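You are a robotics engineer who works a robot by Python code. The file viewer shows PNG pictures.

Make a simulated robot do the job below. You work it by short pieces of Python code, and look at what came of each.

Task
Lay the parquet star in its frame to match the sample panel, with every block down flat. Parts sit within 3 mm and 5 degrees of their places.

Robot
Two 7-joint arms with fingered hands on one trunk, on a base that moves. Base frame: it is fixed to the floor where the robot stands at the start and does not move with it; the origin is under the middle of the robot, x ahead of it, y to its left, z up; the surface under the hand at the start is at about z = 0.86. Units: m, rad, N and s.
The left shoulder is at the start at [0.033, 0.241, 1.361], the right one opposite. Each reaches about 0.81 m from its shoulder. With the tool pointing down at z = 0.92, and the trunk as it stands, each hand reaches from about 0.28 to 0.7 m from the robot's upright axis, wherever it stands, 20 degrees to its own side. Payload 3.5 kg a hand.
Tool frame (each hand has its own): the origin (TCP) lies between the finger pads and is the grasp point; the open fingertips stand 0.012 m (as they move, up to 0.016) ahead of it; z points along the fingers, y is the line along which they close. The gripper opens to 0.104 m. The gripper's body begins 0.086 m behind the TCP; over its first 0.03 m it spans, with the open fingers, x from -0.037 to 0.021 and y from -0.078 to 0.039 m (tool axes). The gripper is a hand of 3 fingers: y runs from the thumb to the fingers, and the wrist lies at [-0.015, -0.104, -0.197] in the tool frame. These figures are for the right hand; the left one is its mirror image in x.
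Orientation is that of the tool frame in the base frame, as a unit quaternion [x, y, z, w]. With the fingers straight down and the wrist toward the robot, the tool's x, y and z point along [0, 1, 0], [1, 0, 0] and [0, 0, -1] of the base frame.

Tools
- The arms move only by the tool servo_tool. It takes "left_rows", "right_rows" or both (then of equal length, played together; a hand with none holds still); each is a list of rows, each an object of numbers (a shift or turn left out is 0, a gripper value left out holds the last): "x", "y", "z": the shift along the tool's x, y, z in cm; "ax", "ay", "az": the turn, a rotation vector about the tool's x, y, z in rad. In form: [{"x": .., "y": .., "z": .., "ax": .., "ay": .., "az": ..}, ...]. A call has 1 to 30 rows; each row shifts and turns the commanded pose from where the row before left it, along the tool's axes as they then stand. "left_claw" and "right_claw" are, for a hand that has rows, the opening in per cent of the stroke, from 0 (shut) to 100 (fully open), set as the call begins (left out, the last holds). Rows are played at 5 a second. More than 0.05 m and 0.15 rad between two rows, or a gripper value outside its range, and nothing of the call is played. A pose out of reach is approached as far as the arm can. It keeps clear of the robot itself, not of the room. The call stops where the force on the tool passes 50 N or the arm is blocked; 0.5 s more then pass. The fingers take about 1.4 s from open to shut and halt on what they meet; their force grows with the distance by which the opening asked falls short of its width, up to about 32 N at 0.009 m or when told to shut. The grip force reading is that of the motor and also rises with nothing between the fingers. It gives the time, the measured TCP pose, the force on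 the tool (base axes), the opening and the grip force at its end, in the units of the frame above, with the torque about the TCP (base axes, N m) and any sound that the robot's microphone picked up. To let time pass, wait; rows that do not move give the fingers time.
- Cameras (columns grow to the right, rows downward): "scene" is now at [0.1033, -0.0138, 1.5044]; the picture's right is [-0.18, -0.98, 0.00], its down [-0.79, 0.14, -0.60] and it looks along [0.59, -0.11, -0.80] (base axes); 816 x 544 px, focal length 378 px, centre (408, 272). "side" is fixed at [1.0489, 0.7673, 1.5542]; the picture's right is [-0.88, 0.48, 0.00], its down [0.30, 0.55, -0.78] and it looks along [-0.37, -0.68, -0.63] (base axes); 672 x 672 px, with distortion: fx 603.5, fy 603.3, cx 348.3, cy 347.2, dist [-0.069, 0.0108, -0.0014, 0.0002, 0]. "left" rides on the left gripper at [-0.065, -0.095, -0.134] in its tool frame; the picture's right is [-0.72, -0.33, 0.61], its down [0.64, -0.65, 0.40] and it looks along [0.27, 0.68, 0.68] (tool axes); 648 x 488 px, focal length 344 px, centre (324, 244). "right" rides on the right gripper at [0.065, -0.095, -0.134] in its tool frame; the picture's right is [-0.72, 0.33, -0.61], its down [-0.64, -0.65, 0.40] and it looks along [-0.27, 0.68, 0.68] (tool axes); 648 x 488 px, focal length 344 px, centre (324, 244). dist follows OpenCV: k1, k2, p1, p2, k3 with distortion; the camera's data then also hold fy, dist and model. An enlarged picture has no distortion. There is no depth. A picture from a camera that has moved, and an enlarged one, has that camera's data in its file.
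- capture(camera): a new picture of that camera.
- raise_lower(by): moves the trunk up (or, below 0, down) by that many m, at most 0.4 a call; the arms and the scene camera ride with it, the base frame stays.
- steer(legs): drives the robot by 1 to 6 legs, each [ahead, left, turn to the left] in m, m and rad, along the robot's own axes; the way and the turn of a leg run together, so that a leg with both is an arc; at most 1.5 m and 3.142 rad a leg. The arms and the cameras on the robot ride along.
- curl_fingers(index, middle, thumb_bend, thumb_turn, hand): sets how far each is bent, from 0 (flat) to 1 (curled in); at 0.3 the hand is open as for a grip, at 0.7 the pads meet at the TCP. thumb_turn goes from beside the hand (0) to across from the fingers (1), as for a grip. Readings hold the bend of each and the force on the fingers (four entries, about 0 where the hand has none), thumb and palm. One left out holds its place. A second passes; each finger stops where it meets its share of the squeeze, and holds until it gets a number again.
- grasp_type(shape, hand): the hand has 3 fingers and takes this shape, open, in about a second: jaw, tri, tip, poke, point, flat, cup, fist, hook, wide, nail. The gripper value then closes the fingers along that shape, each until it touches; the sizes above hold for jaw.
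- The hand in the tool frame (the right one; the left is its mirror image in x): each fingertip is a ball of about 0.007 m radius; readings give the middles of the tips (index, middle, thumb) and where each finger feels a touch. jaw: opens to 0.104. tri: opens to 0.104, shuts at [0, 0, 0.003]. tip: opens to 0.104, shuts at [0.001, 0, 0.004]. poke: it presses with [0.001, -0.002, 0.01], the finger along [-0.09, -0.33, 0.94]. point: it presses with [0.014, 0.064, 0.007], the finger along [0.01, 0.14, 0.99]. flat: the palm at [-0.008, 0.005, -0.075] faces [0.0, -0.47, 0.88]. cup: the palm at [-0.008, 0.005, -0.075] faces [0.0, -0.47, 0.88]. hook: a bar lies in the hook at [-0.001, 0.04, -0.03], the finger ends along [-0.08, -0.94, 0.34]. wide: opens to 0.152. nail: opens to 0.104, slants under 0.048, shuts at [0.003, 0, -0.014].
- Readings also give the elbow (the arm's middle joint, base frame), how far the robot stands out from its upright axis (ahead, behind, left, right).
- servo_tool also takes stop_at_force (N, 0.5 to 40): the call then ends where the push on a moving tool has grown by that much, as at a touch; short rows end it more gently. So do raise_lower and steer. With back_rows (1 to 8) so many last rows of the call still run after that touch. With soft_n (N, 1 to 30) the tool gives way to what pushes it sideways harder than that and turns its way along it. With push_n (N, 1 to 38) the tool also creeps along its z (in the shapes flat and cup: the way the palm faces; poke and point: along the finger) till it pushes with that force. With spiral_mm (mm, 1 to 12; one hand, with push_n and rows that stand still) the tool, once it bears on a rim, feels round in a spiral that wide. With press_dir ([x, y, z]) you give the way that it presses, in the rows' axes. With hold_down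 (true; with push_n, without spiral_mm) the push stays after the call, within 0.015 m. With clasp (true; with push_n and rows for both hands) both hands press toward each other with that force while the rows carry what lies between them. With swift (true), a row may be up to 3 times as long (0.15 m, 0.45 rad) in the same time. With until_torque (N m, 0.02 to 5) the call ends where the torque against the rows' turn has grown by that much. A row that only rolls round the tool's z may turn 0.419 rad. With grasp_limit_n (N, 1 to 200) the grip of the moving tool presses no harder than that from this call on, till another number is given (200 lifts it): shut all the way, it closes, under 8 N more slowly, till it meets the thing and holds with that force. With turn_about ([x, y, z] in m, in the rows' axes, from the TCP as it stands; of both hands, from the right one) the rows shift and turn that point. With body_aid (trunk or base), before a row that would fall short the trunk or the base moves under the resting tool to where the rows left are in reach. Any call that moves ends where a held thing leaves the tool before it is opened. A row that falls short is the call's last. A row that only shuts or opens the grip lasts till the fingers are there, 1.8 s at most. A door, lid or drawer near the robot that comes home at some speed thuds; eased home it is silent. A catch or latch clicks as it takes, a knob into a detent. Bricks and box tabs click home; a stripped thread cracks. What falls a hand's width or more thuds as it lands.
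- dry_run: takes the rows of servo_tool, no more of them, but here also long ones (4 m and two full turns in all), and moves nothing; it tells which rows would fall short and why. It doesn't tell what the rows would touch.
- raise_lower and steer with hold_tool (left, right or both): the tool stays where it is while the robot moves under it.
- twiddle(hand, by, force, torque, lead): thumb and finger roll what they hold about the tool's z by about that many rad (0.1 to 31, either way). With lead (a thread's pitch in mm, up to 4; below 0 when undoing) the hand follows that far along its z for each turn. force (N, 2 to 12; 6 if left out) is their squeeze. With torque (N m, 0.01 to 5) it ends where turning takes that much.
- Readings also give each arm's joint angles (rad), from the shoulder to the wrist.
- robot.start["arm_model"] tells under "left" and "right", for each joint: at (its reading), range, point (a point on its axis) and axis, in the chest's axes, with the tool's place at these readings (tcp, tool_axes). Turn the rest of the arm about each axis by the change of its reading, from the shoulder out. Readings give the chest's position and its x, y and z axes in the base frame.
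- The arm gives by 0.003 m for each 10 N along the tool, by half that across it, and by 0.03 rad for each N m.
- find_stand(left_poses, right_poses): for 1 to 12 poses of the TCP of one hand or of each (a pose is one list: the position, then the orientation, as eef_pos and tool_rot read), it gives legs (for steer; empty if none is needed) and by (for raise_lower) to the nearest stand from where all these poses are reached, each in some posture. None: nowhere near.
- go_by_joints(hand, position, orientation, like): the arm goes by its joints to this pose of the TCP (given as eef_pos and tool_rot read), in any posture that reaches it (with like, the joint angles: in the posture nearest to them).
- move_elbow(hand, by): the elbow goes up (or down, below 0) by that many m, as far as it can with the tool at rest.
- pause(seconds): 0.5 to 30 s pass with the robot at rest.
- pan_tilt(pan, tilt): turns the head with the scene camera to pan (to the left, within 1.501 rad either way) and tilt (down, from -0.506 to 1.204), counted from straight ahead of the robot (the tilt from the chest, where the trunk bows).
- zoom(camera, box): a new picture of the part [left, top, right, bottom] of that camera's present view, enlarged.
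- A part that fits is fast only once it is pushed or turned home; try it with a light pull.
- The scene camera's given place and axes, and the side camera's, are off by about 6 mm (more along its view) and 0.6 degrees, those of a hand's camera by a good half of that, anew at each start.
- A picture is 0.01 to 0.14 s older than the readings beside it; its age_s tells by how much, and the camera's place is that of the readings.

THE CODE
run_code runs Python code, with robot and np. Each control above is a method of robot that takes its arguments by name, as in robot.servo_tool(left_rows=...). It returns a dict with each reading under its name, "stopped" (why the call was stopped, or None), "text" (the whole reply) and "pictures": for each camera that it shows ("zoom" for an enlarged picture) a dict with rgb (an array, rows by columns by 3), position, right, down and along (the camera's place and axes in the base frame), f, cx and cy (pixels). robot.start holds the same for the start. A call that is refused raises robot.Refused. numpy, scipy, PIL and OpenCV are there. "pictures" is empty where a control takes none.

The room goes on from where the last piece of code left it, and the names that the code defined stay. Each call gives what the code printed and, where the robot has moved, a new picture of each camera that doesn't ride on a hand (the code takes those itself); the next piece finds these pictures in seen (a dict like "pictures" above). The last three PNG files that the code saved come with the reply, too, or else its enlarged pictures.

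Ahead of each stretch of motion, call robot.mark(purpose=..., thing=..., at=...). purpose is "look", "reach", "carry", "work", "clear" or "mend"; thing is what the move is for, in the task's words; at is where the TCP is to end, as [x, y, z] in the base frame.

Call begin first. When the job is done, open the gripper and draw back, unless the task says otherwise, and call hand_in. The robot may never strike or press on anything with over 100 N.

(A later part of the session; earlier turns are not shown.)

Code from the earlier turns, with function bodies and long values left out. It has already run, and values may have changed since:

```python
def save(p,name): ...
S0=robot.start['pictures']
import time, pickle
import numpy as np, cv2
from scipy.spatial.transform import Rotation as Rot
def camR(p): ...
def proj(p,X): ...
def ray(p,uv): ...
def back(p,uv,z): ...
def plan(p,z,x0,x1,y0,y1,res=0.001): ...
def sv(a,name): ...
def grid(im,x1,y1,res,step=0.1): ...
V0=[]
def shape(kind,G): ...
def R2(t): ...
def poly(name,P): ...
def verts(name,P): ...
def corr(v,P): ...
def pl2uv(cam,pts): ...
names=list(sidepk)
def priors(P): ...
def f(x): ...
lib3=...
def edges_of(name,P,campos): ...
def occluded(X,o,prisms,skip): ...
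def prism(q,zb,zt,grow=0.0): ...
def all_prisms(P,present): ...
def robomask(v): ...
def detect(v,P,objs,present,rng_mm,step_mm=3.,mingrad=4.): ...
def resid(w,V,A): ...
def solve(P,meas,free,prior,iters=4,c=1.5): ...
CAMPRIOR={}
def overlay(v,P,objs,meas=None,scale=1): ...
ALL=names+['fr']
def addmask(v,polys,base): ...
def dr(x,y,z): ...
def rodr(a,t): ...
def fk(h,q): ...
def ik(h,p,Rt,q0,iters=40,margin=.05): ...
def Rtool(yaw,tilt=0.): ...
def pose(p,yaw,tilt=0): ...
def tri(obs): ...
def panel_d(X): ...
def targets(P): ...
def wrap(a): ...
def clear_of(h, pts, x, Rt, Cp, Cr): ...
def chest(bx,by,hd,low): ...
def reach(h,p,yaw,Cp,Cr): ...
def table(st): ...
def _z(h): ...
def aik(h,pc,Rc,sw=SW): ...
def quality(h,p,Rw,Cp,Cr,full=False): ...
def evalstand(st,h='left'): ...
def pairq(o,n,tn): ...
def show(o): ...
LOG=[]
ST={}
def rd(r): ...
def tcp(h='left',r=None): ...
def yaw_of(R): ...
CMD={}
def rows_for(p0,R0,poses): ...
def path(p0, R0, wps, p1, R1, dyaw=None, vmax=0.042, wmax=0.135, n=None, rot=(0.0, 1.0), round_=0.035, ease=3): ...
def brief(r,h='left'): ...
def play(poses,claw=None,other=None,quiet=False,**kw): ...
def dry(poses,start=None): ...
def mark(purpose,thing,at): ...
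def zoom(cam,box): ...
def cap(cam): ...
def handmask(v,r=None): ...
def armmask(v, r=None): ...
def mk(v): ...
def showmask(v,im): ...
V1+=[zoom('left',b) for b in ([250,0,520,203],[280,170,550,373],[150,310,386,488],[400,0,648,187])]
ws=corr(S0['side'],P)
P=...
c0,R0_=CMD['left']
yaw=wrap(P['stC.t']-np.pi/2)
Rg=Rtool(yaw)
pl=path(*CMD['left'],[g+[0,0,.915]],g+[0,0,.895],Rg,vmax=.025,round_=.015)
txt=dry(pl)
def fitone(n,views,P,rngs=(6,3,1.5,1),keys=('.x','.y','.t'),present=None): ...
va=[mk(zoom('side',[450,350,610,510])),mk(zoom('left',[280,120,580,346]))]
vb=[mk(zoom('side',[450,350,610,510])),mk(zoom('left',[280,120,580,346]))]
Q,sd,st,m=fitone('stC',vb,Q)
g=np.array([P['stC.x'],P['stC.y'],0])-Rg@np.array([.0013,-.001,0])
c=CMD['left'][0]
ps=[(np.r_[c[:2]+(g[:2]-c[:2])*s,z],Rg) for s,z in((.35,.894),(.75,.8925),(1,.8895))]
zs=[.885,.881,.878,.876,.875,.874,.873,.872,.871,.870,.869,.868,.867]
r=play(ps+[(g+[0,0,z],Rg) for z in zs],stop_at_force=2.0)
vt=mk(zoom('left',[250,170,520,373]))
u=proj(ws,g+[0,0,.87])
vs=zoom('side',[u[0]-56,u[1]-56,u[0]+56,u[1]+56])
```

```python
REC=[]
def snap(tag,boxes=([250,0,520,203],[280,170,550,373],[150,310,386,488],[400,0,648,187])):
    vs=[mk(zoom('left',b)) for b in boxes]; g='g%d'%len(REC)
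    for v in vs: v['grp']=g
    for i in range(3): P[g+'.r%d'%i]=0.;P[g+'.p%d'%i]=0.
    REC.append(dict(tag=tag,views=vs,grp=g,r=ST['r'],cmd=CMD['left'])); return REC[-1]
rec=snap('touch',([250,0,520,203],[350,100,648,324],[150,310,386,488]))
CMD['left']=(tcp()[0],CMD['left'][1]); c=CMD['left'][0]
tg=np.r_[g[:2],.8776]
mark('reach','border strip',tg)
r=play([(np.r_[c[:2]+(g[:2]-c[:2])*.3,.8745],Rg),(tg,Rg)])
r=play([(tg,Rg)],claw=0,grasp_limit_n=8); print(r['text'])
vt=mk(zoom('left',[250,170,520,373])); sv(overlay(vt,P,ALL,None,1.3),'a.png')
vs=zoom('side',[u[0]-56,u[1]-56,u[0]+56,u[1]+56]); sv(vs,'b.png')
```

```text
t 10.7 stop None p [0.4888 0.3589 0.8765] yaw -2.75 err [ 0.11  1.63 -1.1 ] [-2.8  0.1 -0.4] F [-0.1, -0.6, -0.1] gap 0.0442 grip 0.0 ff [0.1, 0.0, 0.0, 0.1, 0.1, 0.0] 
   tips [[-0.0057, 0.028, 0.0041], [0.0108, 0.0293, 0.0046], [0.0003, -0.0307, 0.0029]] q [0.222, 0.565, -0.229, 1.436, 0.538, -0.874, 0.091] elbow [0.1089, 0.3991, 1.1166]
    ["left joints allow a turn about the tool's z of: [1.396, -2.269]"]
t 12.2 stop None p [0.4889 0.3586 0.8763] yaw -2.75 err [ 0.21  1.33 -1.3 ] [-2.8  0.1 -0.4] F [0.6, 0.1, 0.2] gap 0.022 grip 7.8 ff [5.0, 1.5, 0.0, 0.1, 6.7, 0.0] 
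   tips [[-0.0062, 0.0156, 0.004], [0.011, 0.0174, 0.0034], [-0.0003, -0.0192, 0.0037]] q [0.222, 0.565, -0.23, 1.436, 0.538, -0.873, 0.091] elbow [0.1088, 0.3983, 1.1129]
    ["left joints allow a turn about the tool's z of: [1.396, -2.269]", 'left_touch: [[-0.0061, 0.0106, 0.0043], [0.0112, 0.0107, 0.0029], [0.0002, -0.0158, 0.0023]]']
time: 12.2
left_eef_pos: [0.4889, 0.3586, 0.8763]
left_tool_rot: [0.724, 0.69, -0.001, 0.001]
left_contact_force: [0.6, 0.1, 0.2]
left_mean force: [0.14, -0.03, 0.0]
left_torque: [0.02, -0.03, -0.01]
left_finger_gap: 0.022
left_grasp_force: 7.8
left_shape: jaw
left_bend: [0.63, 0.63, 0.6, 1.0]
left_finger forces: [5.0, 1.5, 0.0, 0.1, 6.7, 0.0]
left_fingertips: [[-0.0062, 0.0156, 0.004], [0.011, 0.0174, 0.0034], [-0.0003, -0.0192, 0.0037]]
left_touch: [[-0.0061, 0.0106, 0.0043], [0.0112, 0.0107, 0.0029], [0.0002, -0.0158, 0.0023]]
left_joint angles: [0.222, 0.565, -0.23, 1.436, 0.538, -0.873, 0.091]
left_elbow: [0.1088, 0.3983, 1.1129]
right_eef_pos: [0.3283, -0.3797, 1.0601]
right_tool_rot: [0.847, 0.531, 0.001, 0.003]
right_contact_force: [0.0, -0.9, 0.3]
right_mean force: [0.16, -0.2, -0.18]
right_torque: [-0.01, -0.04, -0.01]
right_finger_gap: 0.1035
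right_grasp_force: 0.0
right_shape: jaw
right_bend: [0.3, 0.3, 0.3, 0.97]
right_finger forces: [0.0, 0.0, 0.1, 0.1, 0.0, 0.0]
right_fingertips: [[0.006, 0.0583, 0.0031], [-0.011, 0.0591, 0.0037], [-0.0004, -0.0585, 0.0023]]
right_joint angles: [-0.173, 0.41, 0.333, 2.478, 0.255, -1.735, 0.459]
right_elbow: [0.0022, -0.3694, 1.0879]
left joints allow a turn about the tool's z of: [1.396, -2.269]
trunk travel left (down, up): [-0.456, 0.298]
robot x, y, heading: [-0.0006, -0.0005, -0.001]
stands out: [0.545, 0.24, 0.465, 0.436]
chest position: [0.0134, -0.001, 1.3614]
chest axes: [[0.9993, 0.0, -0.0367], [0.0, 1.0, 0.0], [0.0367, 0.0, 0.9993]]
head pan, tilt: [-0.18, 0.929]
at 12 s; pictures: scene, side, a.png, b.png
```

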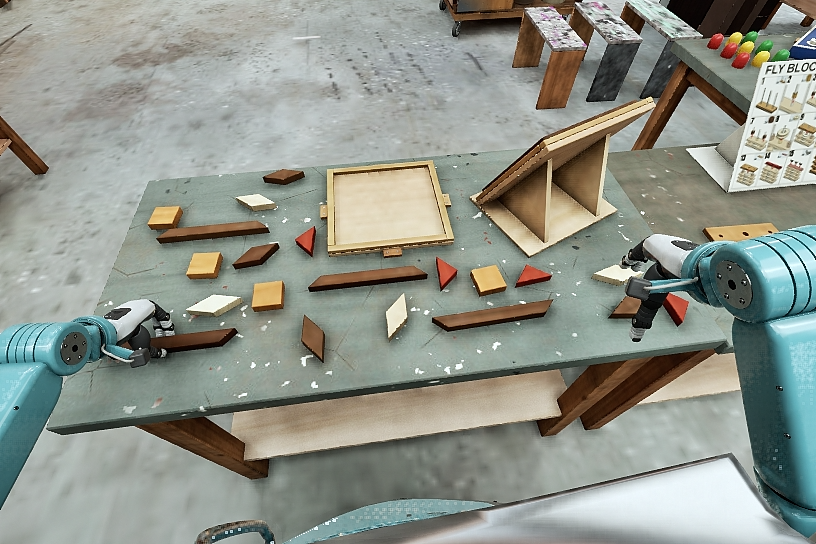

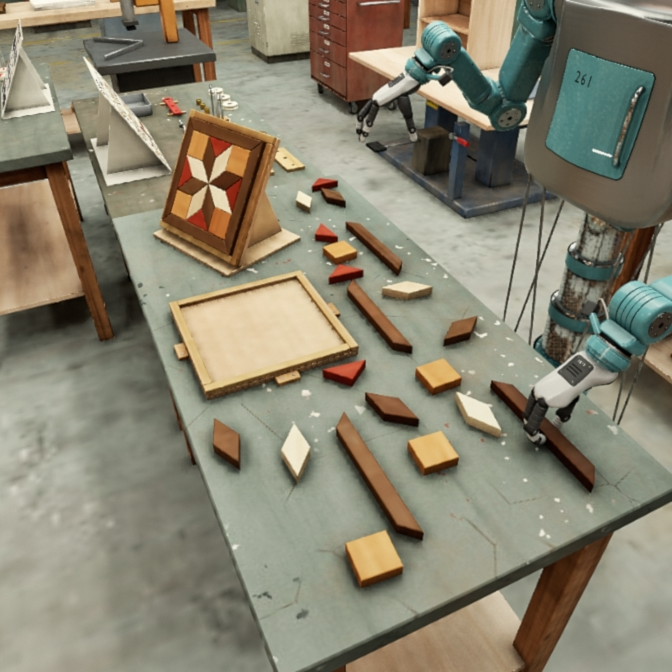

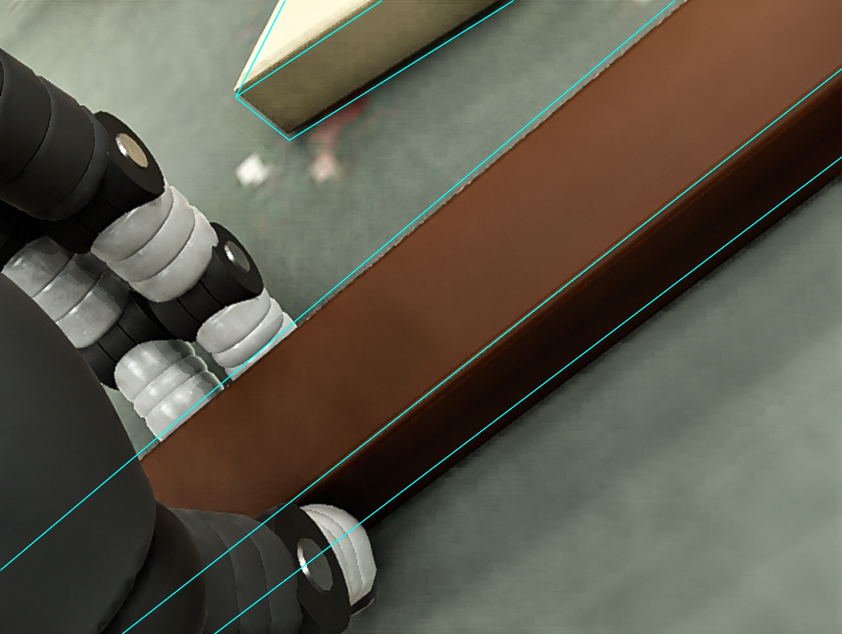

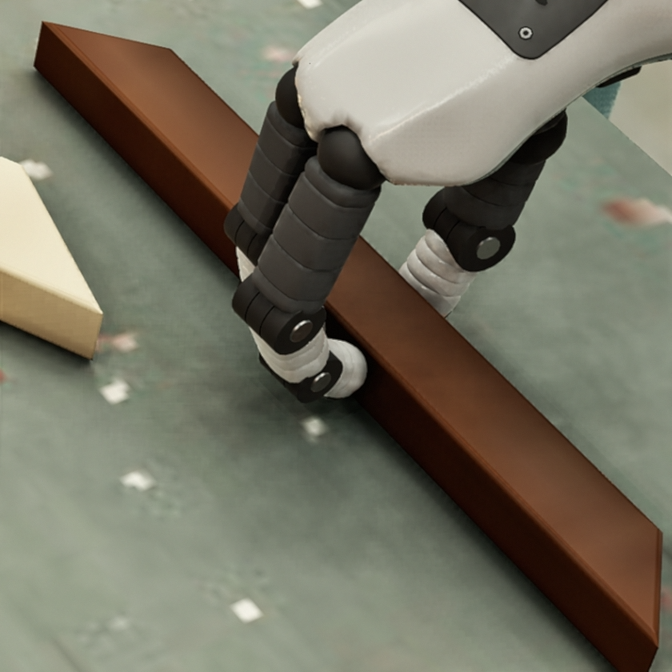

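```python
rec=snap('grip stC',([250,0,520,203],[350,100,648,324],[150,310,386,488]))
c=CMD['left'][0]; p1=np.array([.37,.55,1.04])
pl=path(*CMD['left'],[c+[0,0,.05]],p1,Rtool(np.radians(50)),rot=(.15,1),round_=.04)
txt=dry(pl); print(len(pl),txt)
if txt.startswith('every row'):
    mark('carry','border strip',[.74,-.07,.93])
    r=play(pl)
    if not r['stopped'] and r['left_finger_gap']>.018:
        r=rd(robot.steer(legs=[[.075,-.08,0],[0,0,-.96]])); print(r['text'])
```

```text
11 every row is in reach
left fingertips at the last pose, as now bent (base frame): [[0.384, 0.559, 1.035], [0.372, 0.571, 1.035], [0.356, 0.536, 1.036]]
t 14.8 stop None p [0.371  0.5499 1.0398] yaw 50.01 err [ 1.  -0.1 -0.2] [-1.4 -3.8  0.2] F [0.7, 0.6, -0.5] gap 0.0218 grip 7.9 ff [5.4, 2.1, 0.1, 0.0, 7.5, 0.1] 
   tips [[-0.0069, 0.0161, 0.0041], [0.011, 0.0167, 0.0027], [-0.0003, -0.0192, 0.0037]] q [-0.099, 0.733, 0.41, 1.95, 0.346, -1.524, 0.754] elbow [0.0292, 0.4528, 1.1436]
    ["left joints allow a turn about the tool's z of: [3.491, -3.142]", 'left_touch: [[-0.0066, 0.011, 0.004], [0.0106, 0.0109, 0.0028], [-0.0001, -0.0147, 0.0029]]']
time: 18.4
left_eef_pos: [0.7373, -0.0735, 1.0398]
left_tool_rot: [0.74, 0.672, 0.0, 0.0]
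left_contact_force: [-0.6, -1.2, -0.3]
left_torque: [-0.01, 0.04, 0.02]
left_finger_gap: 0.0218
left_grasp_force: 8.0
left_shape: jaw
left_bend: [0.64, 0.63, 0.6, 1.0]
left_finger forces: [5.5, 1.4, 0.0, 0.0, 6.9, 0.0]
left_fingertips: [[-0.0057, 0.0153, 0.0036], [0.0118, 0.0161, 0.0027], [-0.0014, -0.0195, 0.0028]]
left_touch: [[-0.0058, 0.0113, 0.0051], [0.0114, 0.0111, 0.0027], [-0.0012, -0.0153, 0.003]]
left_joint angles: [-0.098, 0.735, 0.407, 1.948, 0.344, -1.524, 0.754]
left_elbow: [0.4626, 0.1512, 1.143]
right_eef_pos: [-0.0537, -0.5655, 1.0603]
right_tool_rot: [0.997, 0.076, 0.0, 0.003]
right_contact_force: [0.0, -1.1, -0.6]
right_torque: [-0.02, 0.01, -0.02]
right_finger_gap: 0.1035
right_grasp_force: 0.0
right_shape: jaw
right_bend: [0.3, 0.3, 0.3, 0.97]
right_finger forces: [0.0, 0.0, 0.1, 0.1, 0.0, 0.1]
right_fingertips: [[0.006, 0.0583, 0.0031], [-0.011, 0.0591, 0.0037], [-0.0004, -0.0585, 0.0023]]
right_joint angles: [-0.173, 0.41, 0.335, 2.478, 0.255, -1.733, 0.459]
right_elbow: [-0.2244, -0.2942, 1.0893]
trunk travel left (down, up): [-0.456, 0.298]
robot x, y, heading: [0.0728, -0.0831, -0.965]
stands out: [0.413, 0.24, 0.605, 0.436]
chest position: [0.0812, -0.09, 1.3621]
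chest axes: [[0.5679, -0.8223, -0.0368], [0.8228, 0.5683, 0.0], [0.0209, -0.0302, 0.9993]]
head pan, tilt: [-0.18, 0.929]
at 18 s; pictures: scene, side, 143_zoom.png, 144_zoom.png, 145_zoom.png
```

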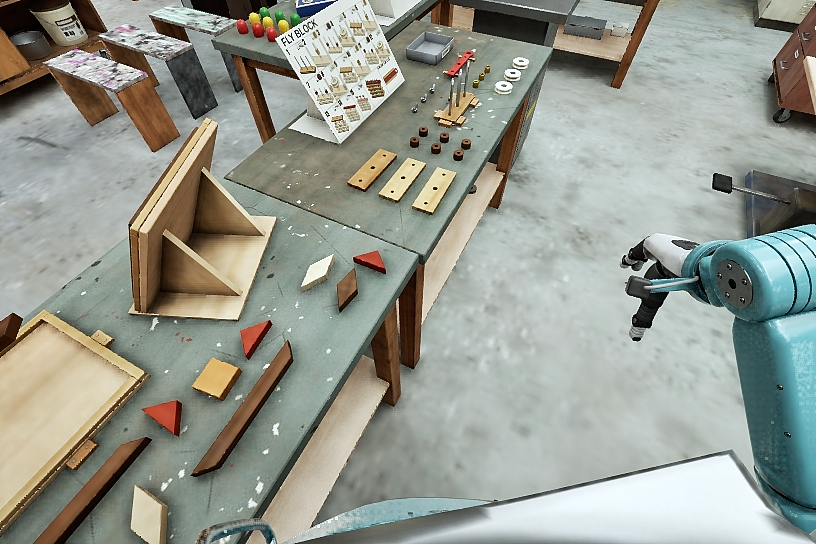

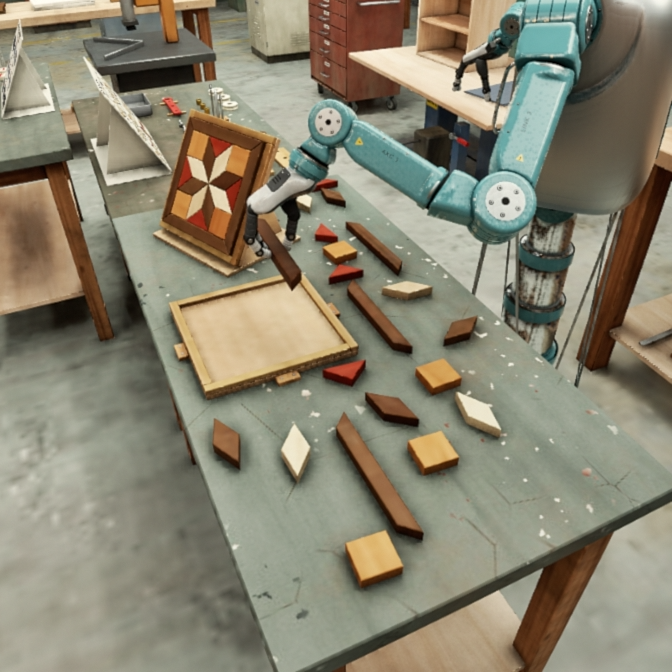

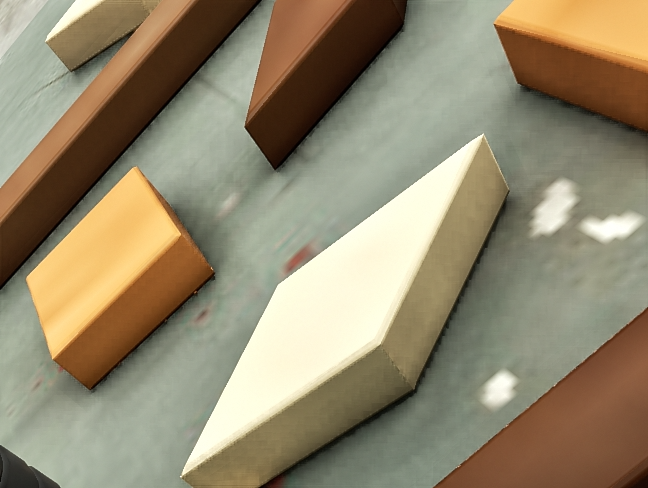

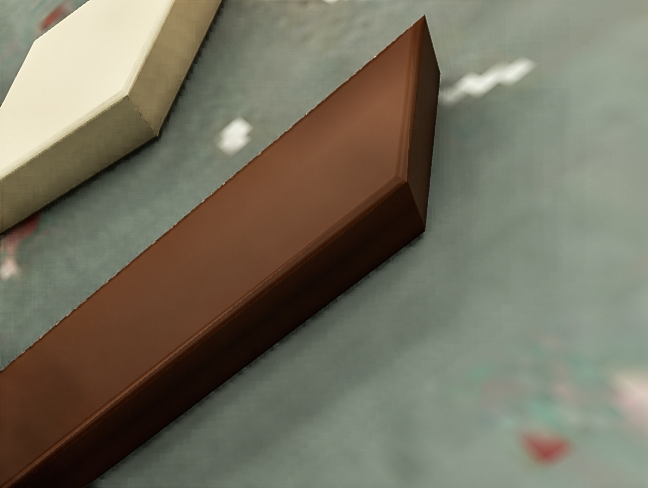

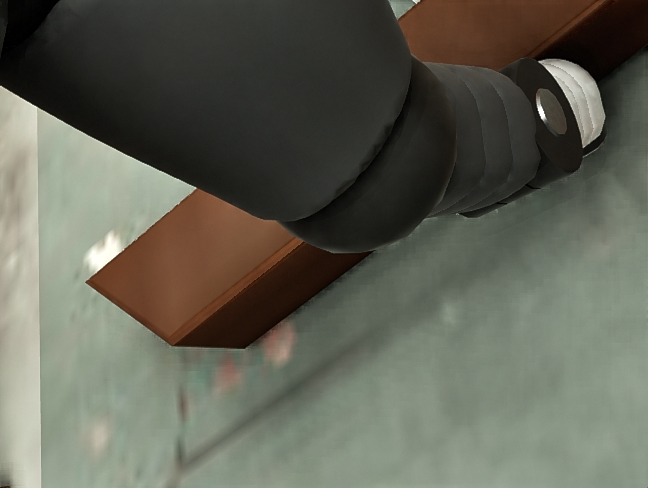

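```python
lib9 = r'''
_verts0=verts
def verts(name,P):
    V=_verts0(name,P)
    if name!='fr' and (P.get(name+'.a',0) or P.get(name+'.b',0)):
        c=np.array([P[name+'.x'],P[name+'.y'],V[:,2].mean()]); V=(V-c)@Rot.from_rotvec([P[name+'.a'],P[name+'.b'],0]).as_matrix().T+c
    return V
def bodypose(n,P):
    zb=P['z0']+(P['hf'] if P.get(n+'.in',0) else 0)+P.get(n+'.dz',0)
    return np.array([P[n+'.x'],P[n+'.y'],zb+P['h']/2]),Rot.from_rotvec([P.get(n+'.a',0),P.get(n+'.b',0),0]).as_matrix()@Rot.from_rotvec([0,0,P[n+'.t']]).as_matrix()
def setpose(n,P,c,R):
    P[n+'.x'],P[n+'.y']=c[:2]; P[n+'.dz']=c[2]-P['h']/2-P['z0']-(P['hf'] if P.get(n+'.in',0) else 0)
    z=R[:,2]; ax=np.cross([0,0,1],z); s=np.linalg.norm(ax); w=ax/max(s,1e-12)*np.arctan2(s,z[2])
    P[n+'.a'],P[n+'.b']=w[:2]; Rz=Rot.from_rotvec(w).as_matrix().T@R; P[n+'.t']=float(np.arctan2(Rz[1,0],Rz[0,0]))
def inhand(n,P,p,R):
    c,Rb=bodypose(n,P); return R.T@(c-p),R.T@Rb
'''
open('lib9.py','w').write(lib9); exec(lib9)
lib3=lib3.replace("[n+'.x',n+'.y',n+'.t',n+'.dz']","[n+'.x',n+'.y',n+'.t',n+'.dz',n+'.a',n+'.b']"); open('lib3.py','w').write(lib3); exec(lib3)
Pg=dict(P)
IH=inhand('stC',P,*tcp('left',REC[-1]['r']))
p,R=tcp(); setpose('stC',P,p+R@IH[0],R@IH[1])
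rec=snap('after steer',([0,0,648,488],[300,100,648,362],[150,310,386,488]))
vs=mk(zoom('side',[210,170,350,310]))
sv(overlay(rec['views'][0],P,ALL,None,1.4),'a.png'); sv(overlay(vs,P,ALL,None,1.2),'b.png')
```

```text
at 18 s; pictures: a.png, b.png
```

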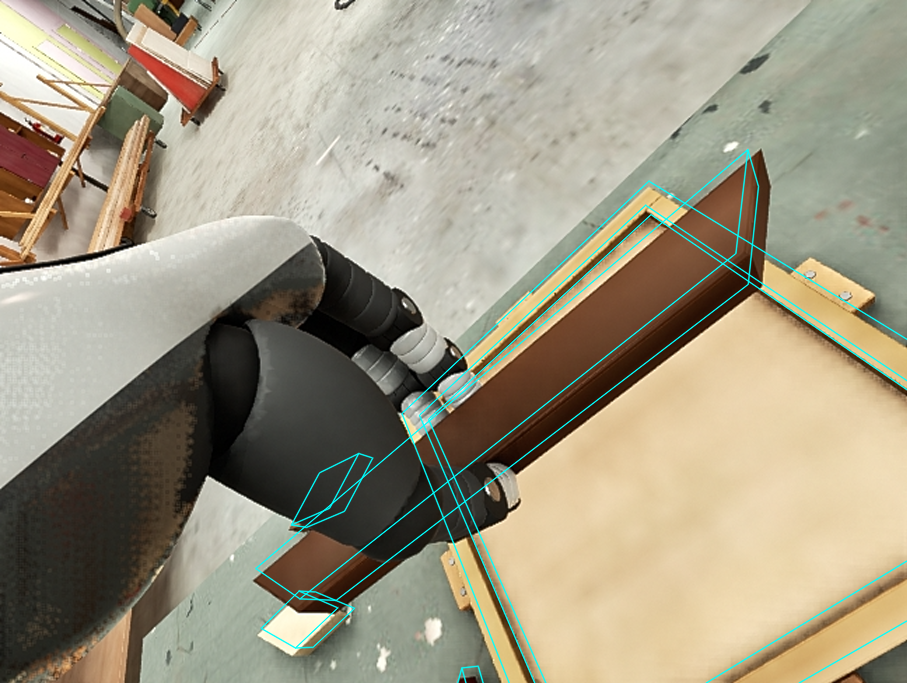

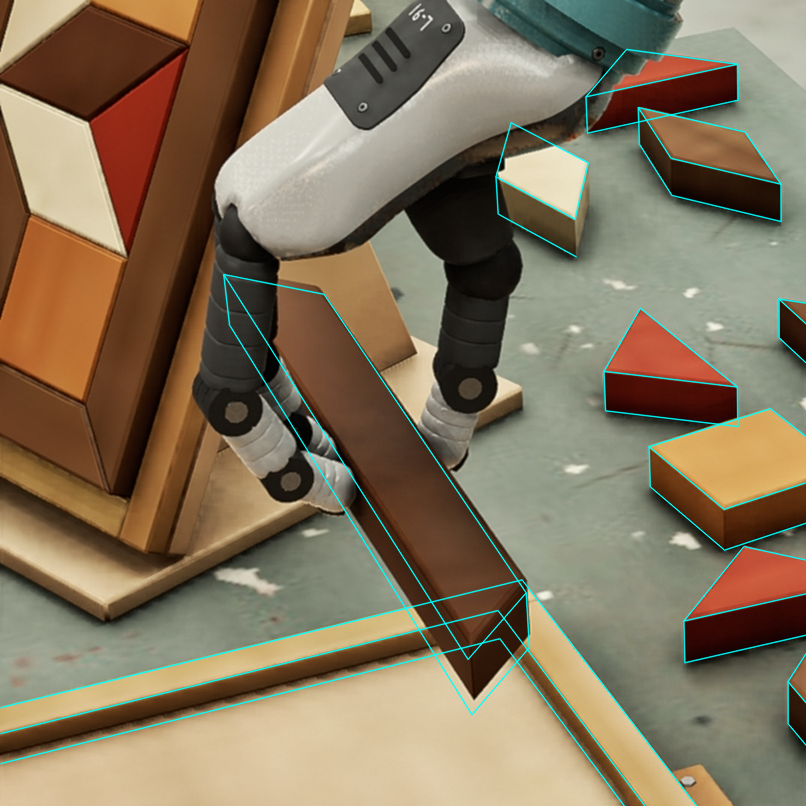

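```python
r=rd(robot.raise_lower(by=-.10)); print(r['text'])
mark('look','frame',tcp()[0])
r=rd(robot.pan_tilt(pan=.9,tilt=.8))
p,R=tcp(); setpose('stC',P,p+R@IH[0],R@IH[1])
rec=snap('after lower',([250,0,520,203],[300,100,648,362],[150,310,386,488],[400,300,648,488]))
sv(overlay(cap('left'),P,ALL,None,1.4),'a.png')
```

```text
time: 20.1
left_eef_pos: [0.7369, -0.0733, 0.9408]
left_tool_rot: [0.74, 0.672, 0.0, 0.001]
left_contact_force: [-0.9, -0.8, -1.1]
left_torque: [0.02, 0.0, -0.03]
left_finger_gap: 0.0203
left_grasp_force: 8.1
left_shape: jaw
left_bend: [0.64, 0.63, 0.61, 1.0]
left_finger forces: [5.5, 2.0, 0.0, 0.0, 7.5, 0.0]
left_fingertips: [[-0.0057, 0.0153, 0.0036], [0.0118, 0.0161, 0.0027], [0.0004, -0.0201, 0.0032]]
left_touch: [[-0.0056, 0.0109, 0.0043], [0.0109, 0.0114, 0.0025], [0.0, -0.0142, 0.0034]]
left_joint angles: [-0.012, 0.565, 0.536, 2.005, 0.255, -1.585, 0.564]
left_elbow: [0.4398, 0.1163, 1.0108]
right_eef_pos: [-0.0519, -0.5681, 0.9547]
right_tool_rot: [0.997, 0.076, -0.003, -0.004]
right_contact_force: [-0.1, 0.6, -1.1]
right_torque: [0.07, 0.0, 0.02]
right_finger_gap: 0.1035
right_grasp_force: 0.0
right_shape: jaw
right_bend: [0.3, 0.3, 0.3, 0.97]
right_finger forces: [0.0, 0.0, 0.1, 0.0, 0.0, 0.1]
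right_fingertips: [[0.006, 0.0583, 0.0031], [-0.011, 0.0591, 0.0037], [-0.0004, -0.0585, 0.0023]]
right_joint angles: [-0.162, 0.354, 0.384, 2.513, 0.253, -1.742, 0.401]
right_elbow: [-0.2131, -0.2912, 0.981]
trunk travel left (down, up): [-0.356, 0.398]
robot x, y, heading: [0.0728, -0.0831, -0.963]
stands out: [0.413, 0.24, 0.605, 0.432]
chest position: [0.0915, -0.1068, 1.2608]
chest axes: [[0.5667, -0.8193, -0.0869], [0.8224, 0.5689, -0.0001], [0.0495, -0.0714, 0.9962]]
head pan, tilt: [-0.18, 0.929]
at 22 s; pictures: scene, side, a.png
```

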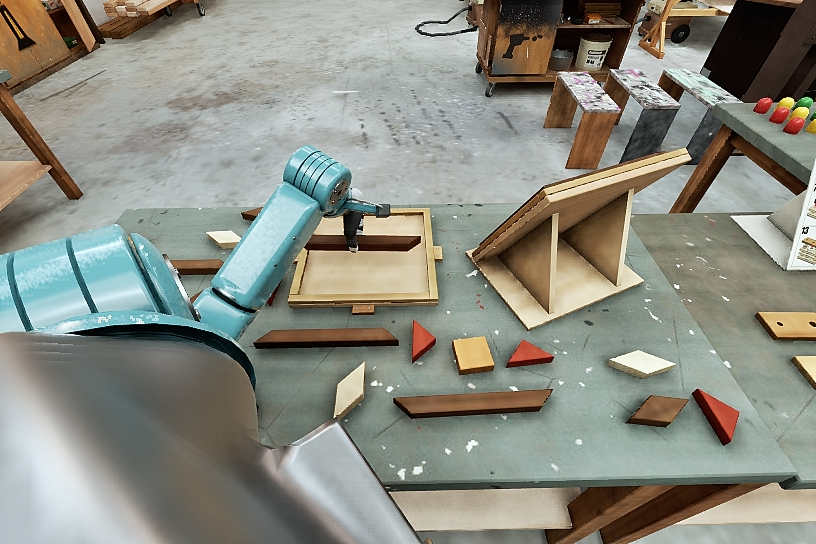

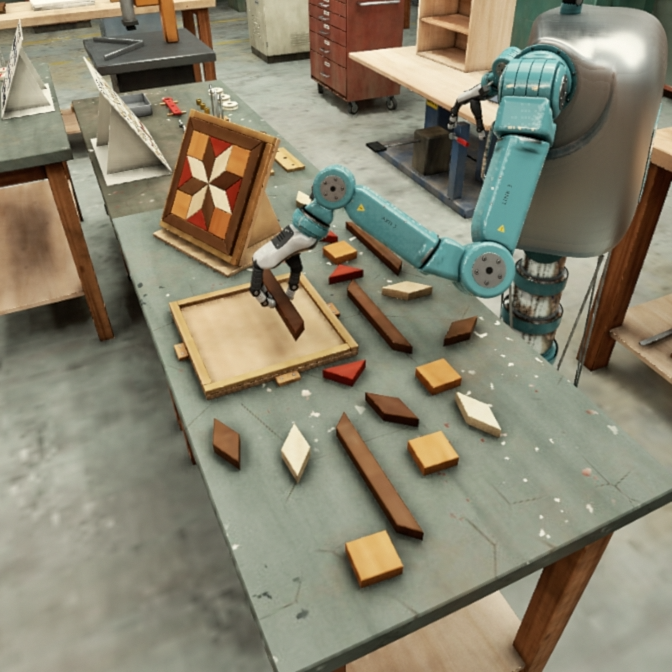

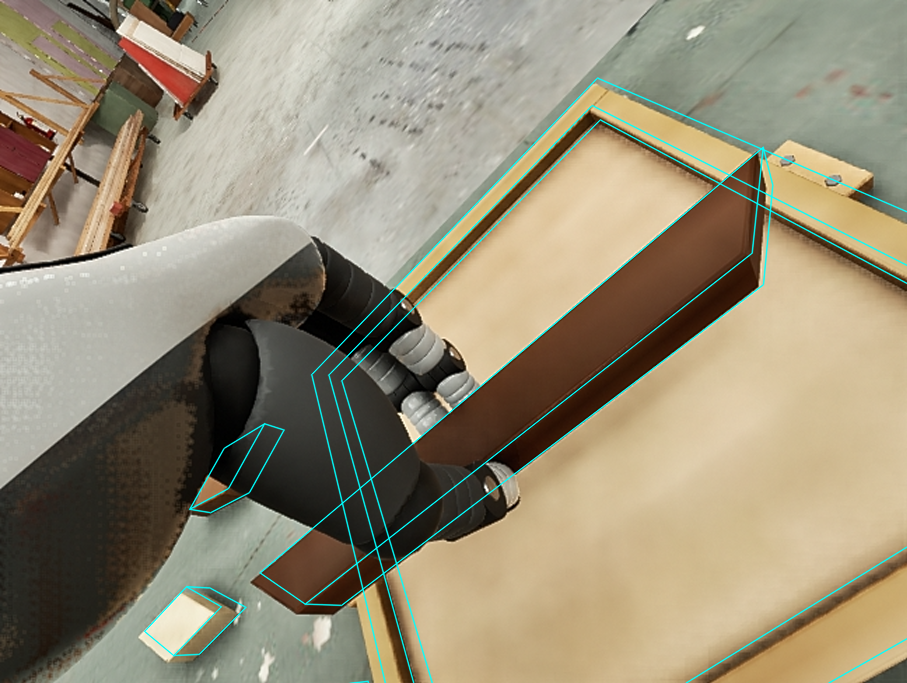

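```python
for rec in REC:
    p,R=tcp('left',rec['r'])
    for v in rec['views'][:4:2]:
        print(rec['tag'],np.round(R.T@(v['position']-p),4),np.round(Rot.from_matrix(R.T@camR(v).T).as_rotvec(),4),v['position'])
p,R=tcp('left',robot.start); v=S0['left']; print(np.round(R.T@(v['position']-p),4),np.round(Rot.from_matrix(R.T@camR(v).T).as_rotvec(),4))
for i in range(3):
    r=robot.capture(camera='left'); v=r['pictures']['left']; print(v['position'],v['along'],v['age_s'],list(r.keys()))
```

```text
touch [-0.0619 -0.097  -0.1346] [-0.6765 -0.8376 -2.3443] [0.3906 0.2975 1.0069]
touch [-0.0619 -0.097  -0.1346] [-0.6765 -0.8376 -2.3443] [0.3906 0.2975 1.0069]
grip stC [-0.0633 -0.0955 -0.1341] [-0.6763 -0.8383 -2.3462] [0.3905 0.3003 1.0106]
grip stC [-0.0633 -0.0955 -0.1341] [-0.6763 -0.8383 -2.3462] [0.3905 0.3003 1.0106]
after steer [-0.0641 -0.0972 -0.1339] [-0.6772 -0.8357 -2.3458] [ 0.6344 -0.128   1.1737]
after steer [-0.0641 -0.0972 -0.1339] [-0.6772 -0.8357 -2.3458] [ 0.6344 -0.128   1.1737]
after lower [-0.0617 -0.0942 -0.1338] [-0.6783 -0.8369 -2.3449] [ 0.6364 -0.1265  1.0731]
after lower [-0.0617 -0.0942 -0.1338] [-0.6783 -0.8369 -2.3449] [ 0.6364 -0.1265  1.0731]
[-0.064  -0.0945 -0.1328] [-0.6789 -0.8379 -2.3467]
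[ 0.6364 -0.1265  1.0731] [ 0.7058  0.2006 -0.6795] 0.021 ['stopped', 'text', 'taken', 'pictures']
[ 0.6364 -0.1265  1.0731] [ 0.7058  0.2006 -0.6795] 0.021 ['stopped', 'text', 'taken', 'pictures']
[ 0.6364 -0.1265  1.0731] [ 0.7058  0.2006 -0.6795] 0.021 ['stopped', 'text', 'taken', 'pictures']
at 22 s; pictures: none, as the robot has not moved
```

```python
STATIC=[n for n in ALL if n!='stC']
def gkeys(g): return [g+'.%s%d'%(a,i) for a in 'rp' for i in range(3)]
def addgrp(vs,tag,r=None,cmd=None):
    g='g%d'%len(REC)
    for v in vs: v['grp']=g
    for k in gkeys(g): P[k]=0.
    REC.append(dict(tag=tag,views=vs,grp=g,r=r,cmd=cmd)); return REC[-1]
addgrp([v for v in V0 if v['cam']=='left'],'start',robot.start)
addgrp([v for v in V1 if v['cam']=='left'],'hover1',LOG[2])
addgrp([vb[1],],'hover2',LOG[4])
addgrp([v for v in V0 if v['cam']=='right'],'start right')
addgrp([v for v in V0+V1 if v['cam']=='scene'],'scene0')
addgrp([mk(zoom('scene',b)) for b in([280,190,460,310],[320,300,560,460],[580,330,760,450])],'scene1')
# where the strip was in each record (it only hides things here)
PRES={}
for rec in REC:
    if rec['tag'] in('touch','grip stC','hover2'): PRES[rec['grp']]={k:Pg[k] for k in('stC.x','stC.y','stC.t')}|{'stC.dz':0,'stC.a':0,'stC.b':0}
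    elif rec['tag'] in('after steer','after lower','scene1'):
        Q=dict(P); pp,RR=tcp('left',rec['r']); setpose('stC',Q,pp+RR@IH[0],RR@IH[1]); PRES[rec['grp']]={k:Q[k] for k in Q if k.startswith('stC')}
    else: PRES[rec['grp']]={'stC.x':.46,'stC.y':.32,'stC.dz':0}
SIDE=[v for v in V0+V1 if v['cam']=='side']
def gprior(rec,sp=.0015,sr=.003): return {k:(0,sr if '.r' in k else sp) for k in gkeys(rec['grp'])}
for rec in REC:
    if rec['tag'] in('after steer','after lower','scene1'):
        for rng in(8,5,3,1.5):
            m=[x for v in rec['views'] for x in detect(v,P|PRES[rec['grp']],STATIC,ALL,rng)]
            P,sd,st=solve(P,m,gkeys(rec['grp']),gprior(rec,.005,.008),c=rng*2)
        print(rec['tag'],st,np.round([P[k]*1000 for k in gkeys(rec['grp'])],1))
free=[k for k in P if not k.startswith('stC')]
PRI=dict(CAMPRIOR); PRI['z0']=(.8598,.0005)
for rec in REC: PRI.update(gprior(rec,*((.004,.005) if rec['tag'] in('after steer','after lower','scene1') else (.001,.002))))
for rng in(1.5,1):
    meas=[x for v in SIDE for x in detect(v,P|{'stC.x':.46,'stC.y':.32,'stC.dz':0},STATIC,ALL,rng)]
    for rec in REC: meas+=[x for v in rec['views'] for x in detect(v,P|PRES[rec['grp']],STATIC,ALL,rng)]
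    P,sd,st=solve(P,meas,free,PRI); print(st)
print({k:(round(float(P[k]),4),round(float(sd[k]),4)) for k in free[:32]})
for rec in REC:
    v=rec['views'][0]; w=corr(v,P); w0=corr({**v,'grp':None},P)
    print(rec['tag'],'cam true',np.round(w['position'],4),'minus given+mount',np.round((w['position']-w0['position'])*1000,1),'rot',np.round(Rot.from_matrix(camR(w).T@camR(w0)).as_rotvec()*1000,1),'sd',np.round([sd[k]*1000 for k in gkeys(rec['grp'])],1))
    if rec['r'] is not None:
        pp,RR=tcp('left',rec['r']); print('      cam in read tool frame',np.round(RR.T@(w['position']-pp),4))
```

```text
after steer (878, 0.1994354232302314) [-1.5  2.6  2.2  2.6 -4.   3.2]
after lower (550, 0.2281891268455163) [-3.   2.   3.9  3.6 -2.8  2.1]
scene1 (1650, 0.11006249386091503) [ 0.1 -0.4  0.   0.4 -0.7  1.3]
(21572, 0.1146428067873795)
(21683, 0.11462440729528459)
{'a_sq': (0.0556, 0.0001), 'a_di': (0.0554, 0.0001), 'a_tr': (0.0552, 0.0001), 'L': (0.2424, 0.0006), 'w': (0.0255, 0.0001), 'h': (0.0178, 0.0001), 'z0': (0.8601, 0.0005), 'hr': (0.0199, 0.0001), 'hf': (0.0084, 0.0001), 'fo': (0.2754, 0.0006), 'fi': (0.2443, 0.0006), 'fr.x': (0.7702, 0.0016), 'fr.y': (-0.0912, 0.0015), 'fr.t': (-0.0537, 0.0019), 'scene.r0': (0.0051, 0.0018), 'scene.p0': (0.0073, 0.0017), 'scene.r1': (-0.0018, 0.0021), 'scene.p1': (0.0013, 0.0015), 'scene.r2': (-0.0074, 0.0023), 'scene.p2': (0.0015, 0.0022), 'side.r0': (0.004, 0.0002), 'side.p0': (0.0011, 0.0021), 'side.r1': (0.0, 0.0015), 'side.p1': (0.0049, 0.001), 'side.r2': (0.0014, 0.0012), 'side.p2': (0.0017, 0.0028), 'left.r0': (0.0014, 0.0015), 'left.p0': (0.0017, 0.0012), 'left.r1': (-0.0028, 0.0013), 'left.p1': (0.0028, 0.0013), 'left.r2': (-0.0049, 0.0016), 'left.p2': (0.0043, 0.0013)}
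touch cam true [0.3922 0.2987 1.0007] minus given+mount [ 1.  -0.5 -1.1] rot [-0.7 -0.9  0.1] sd [1.2 1.4 1.2 0.5 0.5 0.5]
      cam in read tool frame [-0.0606 -0.0955 -0.1284]
grip stC cam true [0.3905 0.3025 1.005 ] minus given+mount [-0.6  0.5 -0.4] rot [ 0.9 -0.2 -0.2] sd [1.2 1.3 1.2 0.5 0.5 0.5]
      cam in read tool frame [-0.0611 -0.0956 -0.1286]
after steer cam true [ 0.6373 -0.1275  1.1676] minus given+mount [ 2.2 -1.2 -1. ] rot [ 1.1 -0.8  1. ] sd [1.3 1.4 1.1 0.9 1.2 0.8]
      cam in read tool frame [-0.0634 -0.0944 -0.1278]
after lower cam true [ 0.6374 -0.1262  1.0674] minus given+mount [ 0.3 -1.4 -0.6] rot [-1.  -1.3  1.1] sd [1.2 1.6 1.1 1.  1.1 0.8]
      cam in read tool frame [-0.0613 -0.0932 -0.1281]
start cam true [0.3526 0.2624 1.2866] minus given+mount [-1.   0.1  0. ] rot [ 1.3  1.7 -0.9] sd [1.  1.1 1.  0.6 0.5 0.6]
      cam in read tool frame [-0.0622 -0.0949 -0.1277]
hover1 cam true [0.352  0.2423 1.0552] minus given+mount [0.3 0.  0.7] rot [-1.4  1.  -0. ] sd [1.  1.2 1.1 0.5 0.5 0.5]
      cam in read tool frame [-0.0618 -0.0942 -0.1284]
hover2 cam true [0.3831 0.2942 1.0233] minus given+mount [-0.1  0.2  0.4] rot [ 0.3 -0.2 -0.1] sd [1.7 1.7 1.8 0.6 0.6 0.7]
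      cam in read tool frame [-0.0616 -0.0956 -0.1285]
start right cam true [ 0.3126 -0.0126  1.2417] minus given+mount [ 0.4  0.1 -0.2] rot [0.5 0.4 0.1] sd [1.8 1.8 1.8 0.9 0.9 1. ]
scene0 cam true [ 0.1018 -0.0214  1.5023] minus given+mount [-0.1 -0.4 -0.1] rot [ 0.3  0.3 -0.5] sd [1.8 1.8 1.8 0.9 0.9 1. ]
scene1 cam true [ 0.1866 -0.1352  1.4118] minus given+mount [ 0.2 -0.1 -0.1] rot [ 0.2  0.4 -0.7] sd [1.8 1.9 1.8 1.1 1.  1. ]
at 22 s; pictures: 165_zoom.png, 166_zoom.png, 167_zoom.png
```

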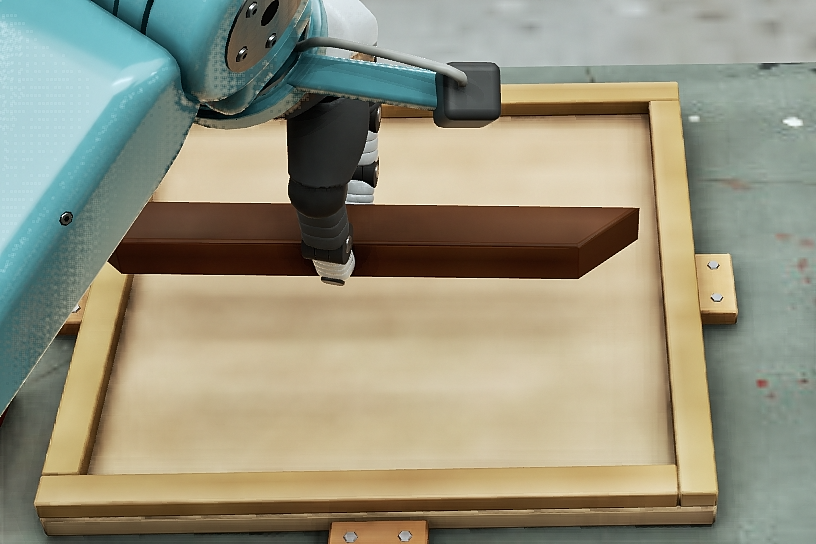

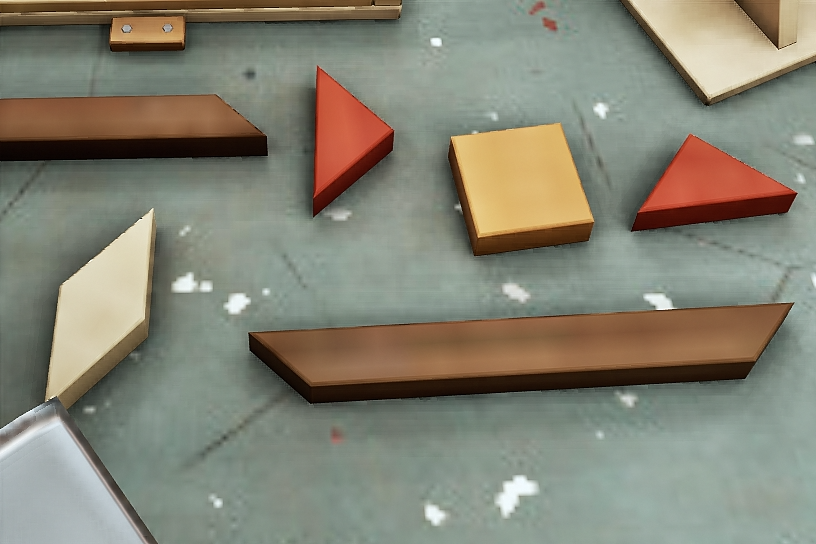

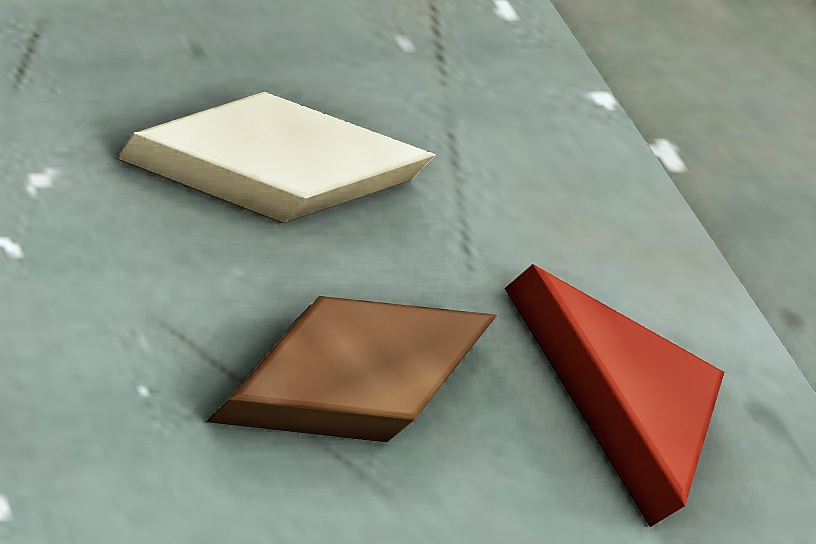

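```python
a=zoom('left',[480,95,600,215]); b=zoom('left',[390,40,498,121]); c=zoom('scene',[395,200,455,250])
sv(a,'a.png');sv(b,'b.png');sv(zoom('scene',[390,275,460,320]),'c.png')
```

```text
at 22 s; pictures: a.png, b.png, c.png
```

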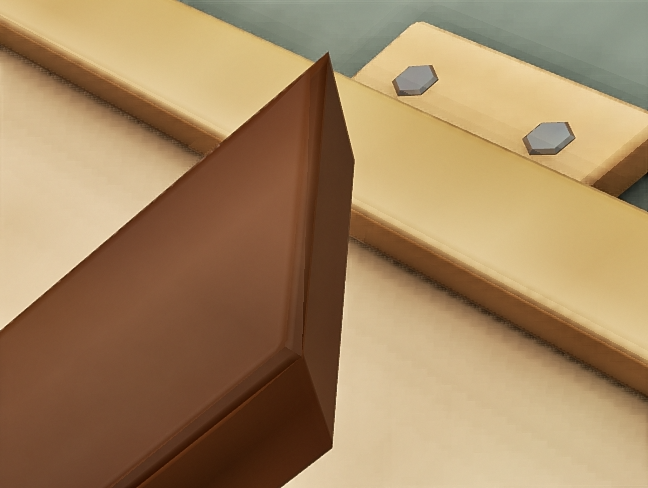

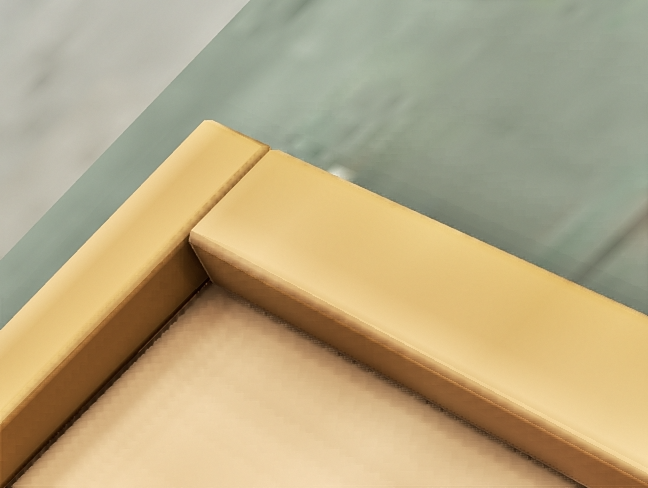

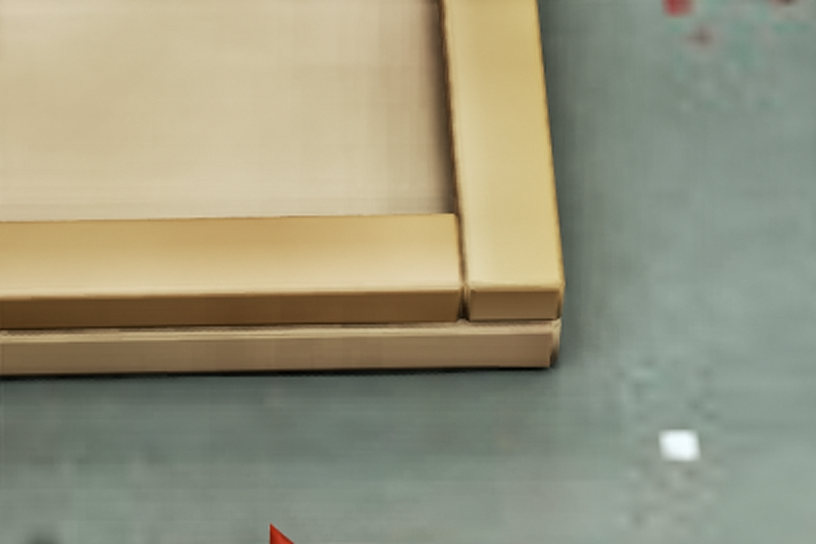

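```python
lib10 = r'''
PLACED=[]; LOOSE=[n for n in names if n!='stC']
MOUNT=(np.array([-.0635,-.0955,-.134]),Rot.from_rotvec([-.6772,-.8372,-2.3456]).as_matrix())
def true_tcp(v,P):
    # TCP that goes with a hand picture whose pose has been fitted
    w=corr(v,P); R0=camR(v)
    dr=np.array([P['left.r%d'%i] for i in range(3)]); dt=np.array([P['left.p%d'%i] for i in range(3)])
    Rn=Rot.from_rotvec(dr).as_matrix().T@camR(w); pos=w['position']-dt@Rn
    R=Rn.T@MOUNT[1].T; return pos-R@MOUNT[0],R
def box_at(cam,X,half):
    base=S0['side'] if cam=='side' else ST[cam]
    u=proj(corr(base,P),np.array(X)); H,W=base['rgb'].shape[:2]; hw=half; hh=half*H/W
    x=np.clip(u[0],hw,W-hw); y=np.clip(u[1],hh,H-hh); return [x-hw,y-hh,x+hw,y+hh]
def newgrp(vs):
    ST['gn']=ST.get('gn',100)+1; g='g%d'%ST['gn']
    for v in vs: v['grp']=g
    for k in gkeys(g): P[k]=0.
    return g
def gp(g,sp,sr): return {k:(0,sr if '.r' in k else sp) for k in gkeys(g)}
HIST=[]
def look(n=None,IH=None,extra=(),scene=True,boxes=None,rngs=(3,1.5,.8),refit=(),quiet=False):
    global P
    p,R=tcp(); 
    if boxes is None: boxes=[[324,0,648,244],[324,244,648,488],[250,190,470,356]]+([[140,320,364,488]] if n and n[:2]=='st' else [])
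    hv=[mk(zoom('left',b)) for b in boxes]; g=newgrp(hv)
    if n and IH is not None:
        pp,RR=true_tcp(hv[0],P); setpose(n,P,pp+RR@IH[0],RR@IH[1])
    c=bodypose(n,P)[0] if n else p
    sv_=[mk(zoom('side',box_at('side',c,80 if n and n[:2]=='st' else 57)))]
    vs=hv+sv_; pri=gp(g,.002,.003); fr_=gkeys(g)
    if scene:
        cv_=[mk(zoom('scene',box_at('scene',[.77,-.09,.88],100)))]; g2=newgrp(cv_); vs+=cv_; pri.update(gp(g2,.002,.003)); fr_=fr_+gkeys(g2)
    stat=['fr']+PLACED+LOOSE; stat=[s for s in stat if s!=n]; pres=stat+([n] if n else [])
    for rng in (4,2):
        m=[x for v in vs if v['cam']!='side' for x in detect(v,P,stat,pres,rng)]
        P,sd,st=solve(P,m,fr_,pri,iters=3,c=rng*1.5)
        if n and IH is not None:
            pp,RR=true_tcp(hv[0],P); setpose(n,P,pp+RR@IH[0],RR@IH[1])
    if n: fr_=fr_+[n+k for k in('.x','.y','.t','.dz','.a','.b')]
    for s in refit: fr_=fr_+[s+k for k in('.x','.y','.t')]
    for rng in rngs:
        m=[x for v in vs for x in detect(v,P,stat,pres,min(rng,1.2))]
        if n: m+=[x for v in vs for x in detect(v,P,[n],pres,rng,step_mm=1.5 if n[:2]!='st' else 3)]
        P,sd,st=solve(P,m,fr_,pri,iters=3,c=max(1.5,rng*1.5))
    pp,RR=true_tcp(hv[0],P); out=dict(views=vs,m=m,p=pp,R=RR,sd=sd,n=n,pres=pres,r=ST['r'],cmd=CMD['left'],state={k:P[k] for k in P if k[:2] in('sq','st','tr','dk','lt','fr') and '.' in k})
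    if n: out['IH']=inhand(n,P,pp,RR); out['c'],out['Rb']=bodypose(n,P)
    HIST.append(out)
    if not quiet:
        print('fit',st,'tcp seen',np.round(pp,4),'seen-read',np.round((pp-p)*1000,1),'seen-cmd',np.round((pp-CMD['left'][0])*1000,2),np.round(Rot.from_matrix(RR@CMD['left'][1].T).as_rotvec()*1000,1),'sd',np.round([sd[k]*1000 for k in gkeys(g)],2))
        if n:
            rs={c_:np.concatenate([resid(corr(v,P),verts(nn,P),A)*A[:,7]/A[:,8] for v,nn,A in m if nn==n and v['cam']==c_] or [np.zeros(1)]) for c_ in('left','side','scene')}
            print('  held',np.round(out['c'],4),'yaw %.2f tilt %.2f %.2f'%tuple(np.degrees([P[n+'.t'],P[n+'.a'],P[n+'.b']])),'in hand',np.round(out['IH'][0]*1000,2),'sd',np.round([sd[n+k]*1000 for k in('.x','.y','.dz','.t','.a','.b')],2),{k:(len(x),round(float(np.median(np.abs(x))),2)) for k,x in rs.items()})
    return out
def sheet(o,idx,name='a.png',dots=True,h=488):
    ims=[overlay(o['views'][i],P,o['pres'],o['m'] if dots else None,1) for i in idx]
    sv(np.hstack([cv2.resize(i,(int(i.shape[1]*h/i.shape[0]),h),interpolation=cv2.INTER_AREA) for i in ims]),name)
'''
open('lib10.py','w').write(lib10); exec(lib10)
ST['scene']=cap('scene')
CMD['left']=tcp()
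p,R=tcp(); setpose('stC',P,p+R@IH[0],R@IH[1])
t=time.time(); o=look('stC',rngs=(5,3,1.5,.8)); print(time.time()-t)
sheet(o,[0,3],'a.png'); sheet(o,[4,5],'b.png')
```

```text
fit (2204, 0.16367306766414863) tcp seen [ 0.7379 -0.0741  0.9388] seen-read [ 2.   0.2 -0.3] seen-cmd [ 2.03  0.23 -0.34] [0.5 0.3 1.1] sd [0.6  0.9  0.43 0.28 0.19 0.08]
  held [ 0.7318 -0.077   0.9316] yaw 85.61 tilt 1.04 0.11 in hand [-3.47 -5.79  7.18] sd [0.09 0.17 0.13 1.26 1.57 4.89] {'left': (207, 0.08), 'side': (122, 0.23), 'scene': (143, 0.14)}
12.126914501190186
at 22 s; pictures: a.png, b.png
```

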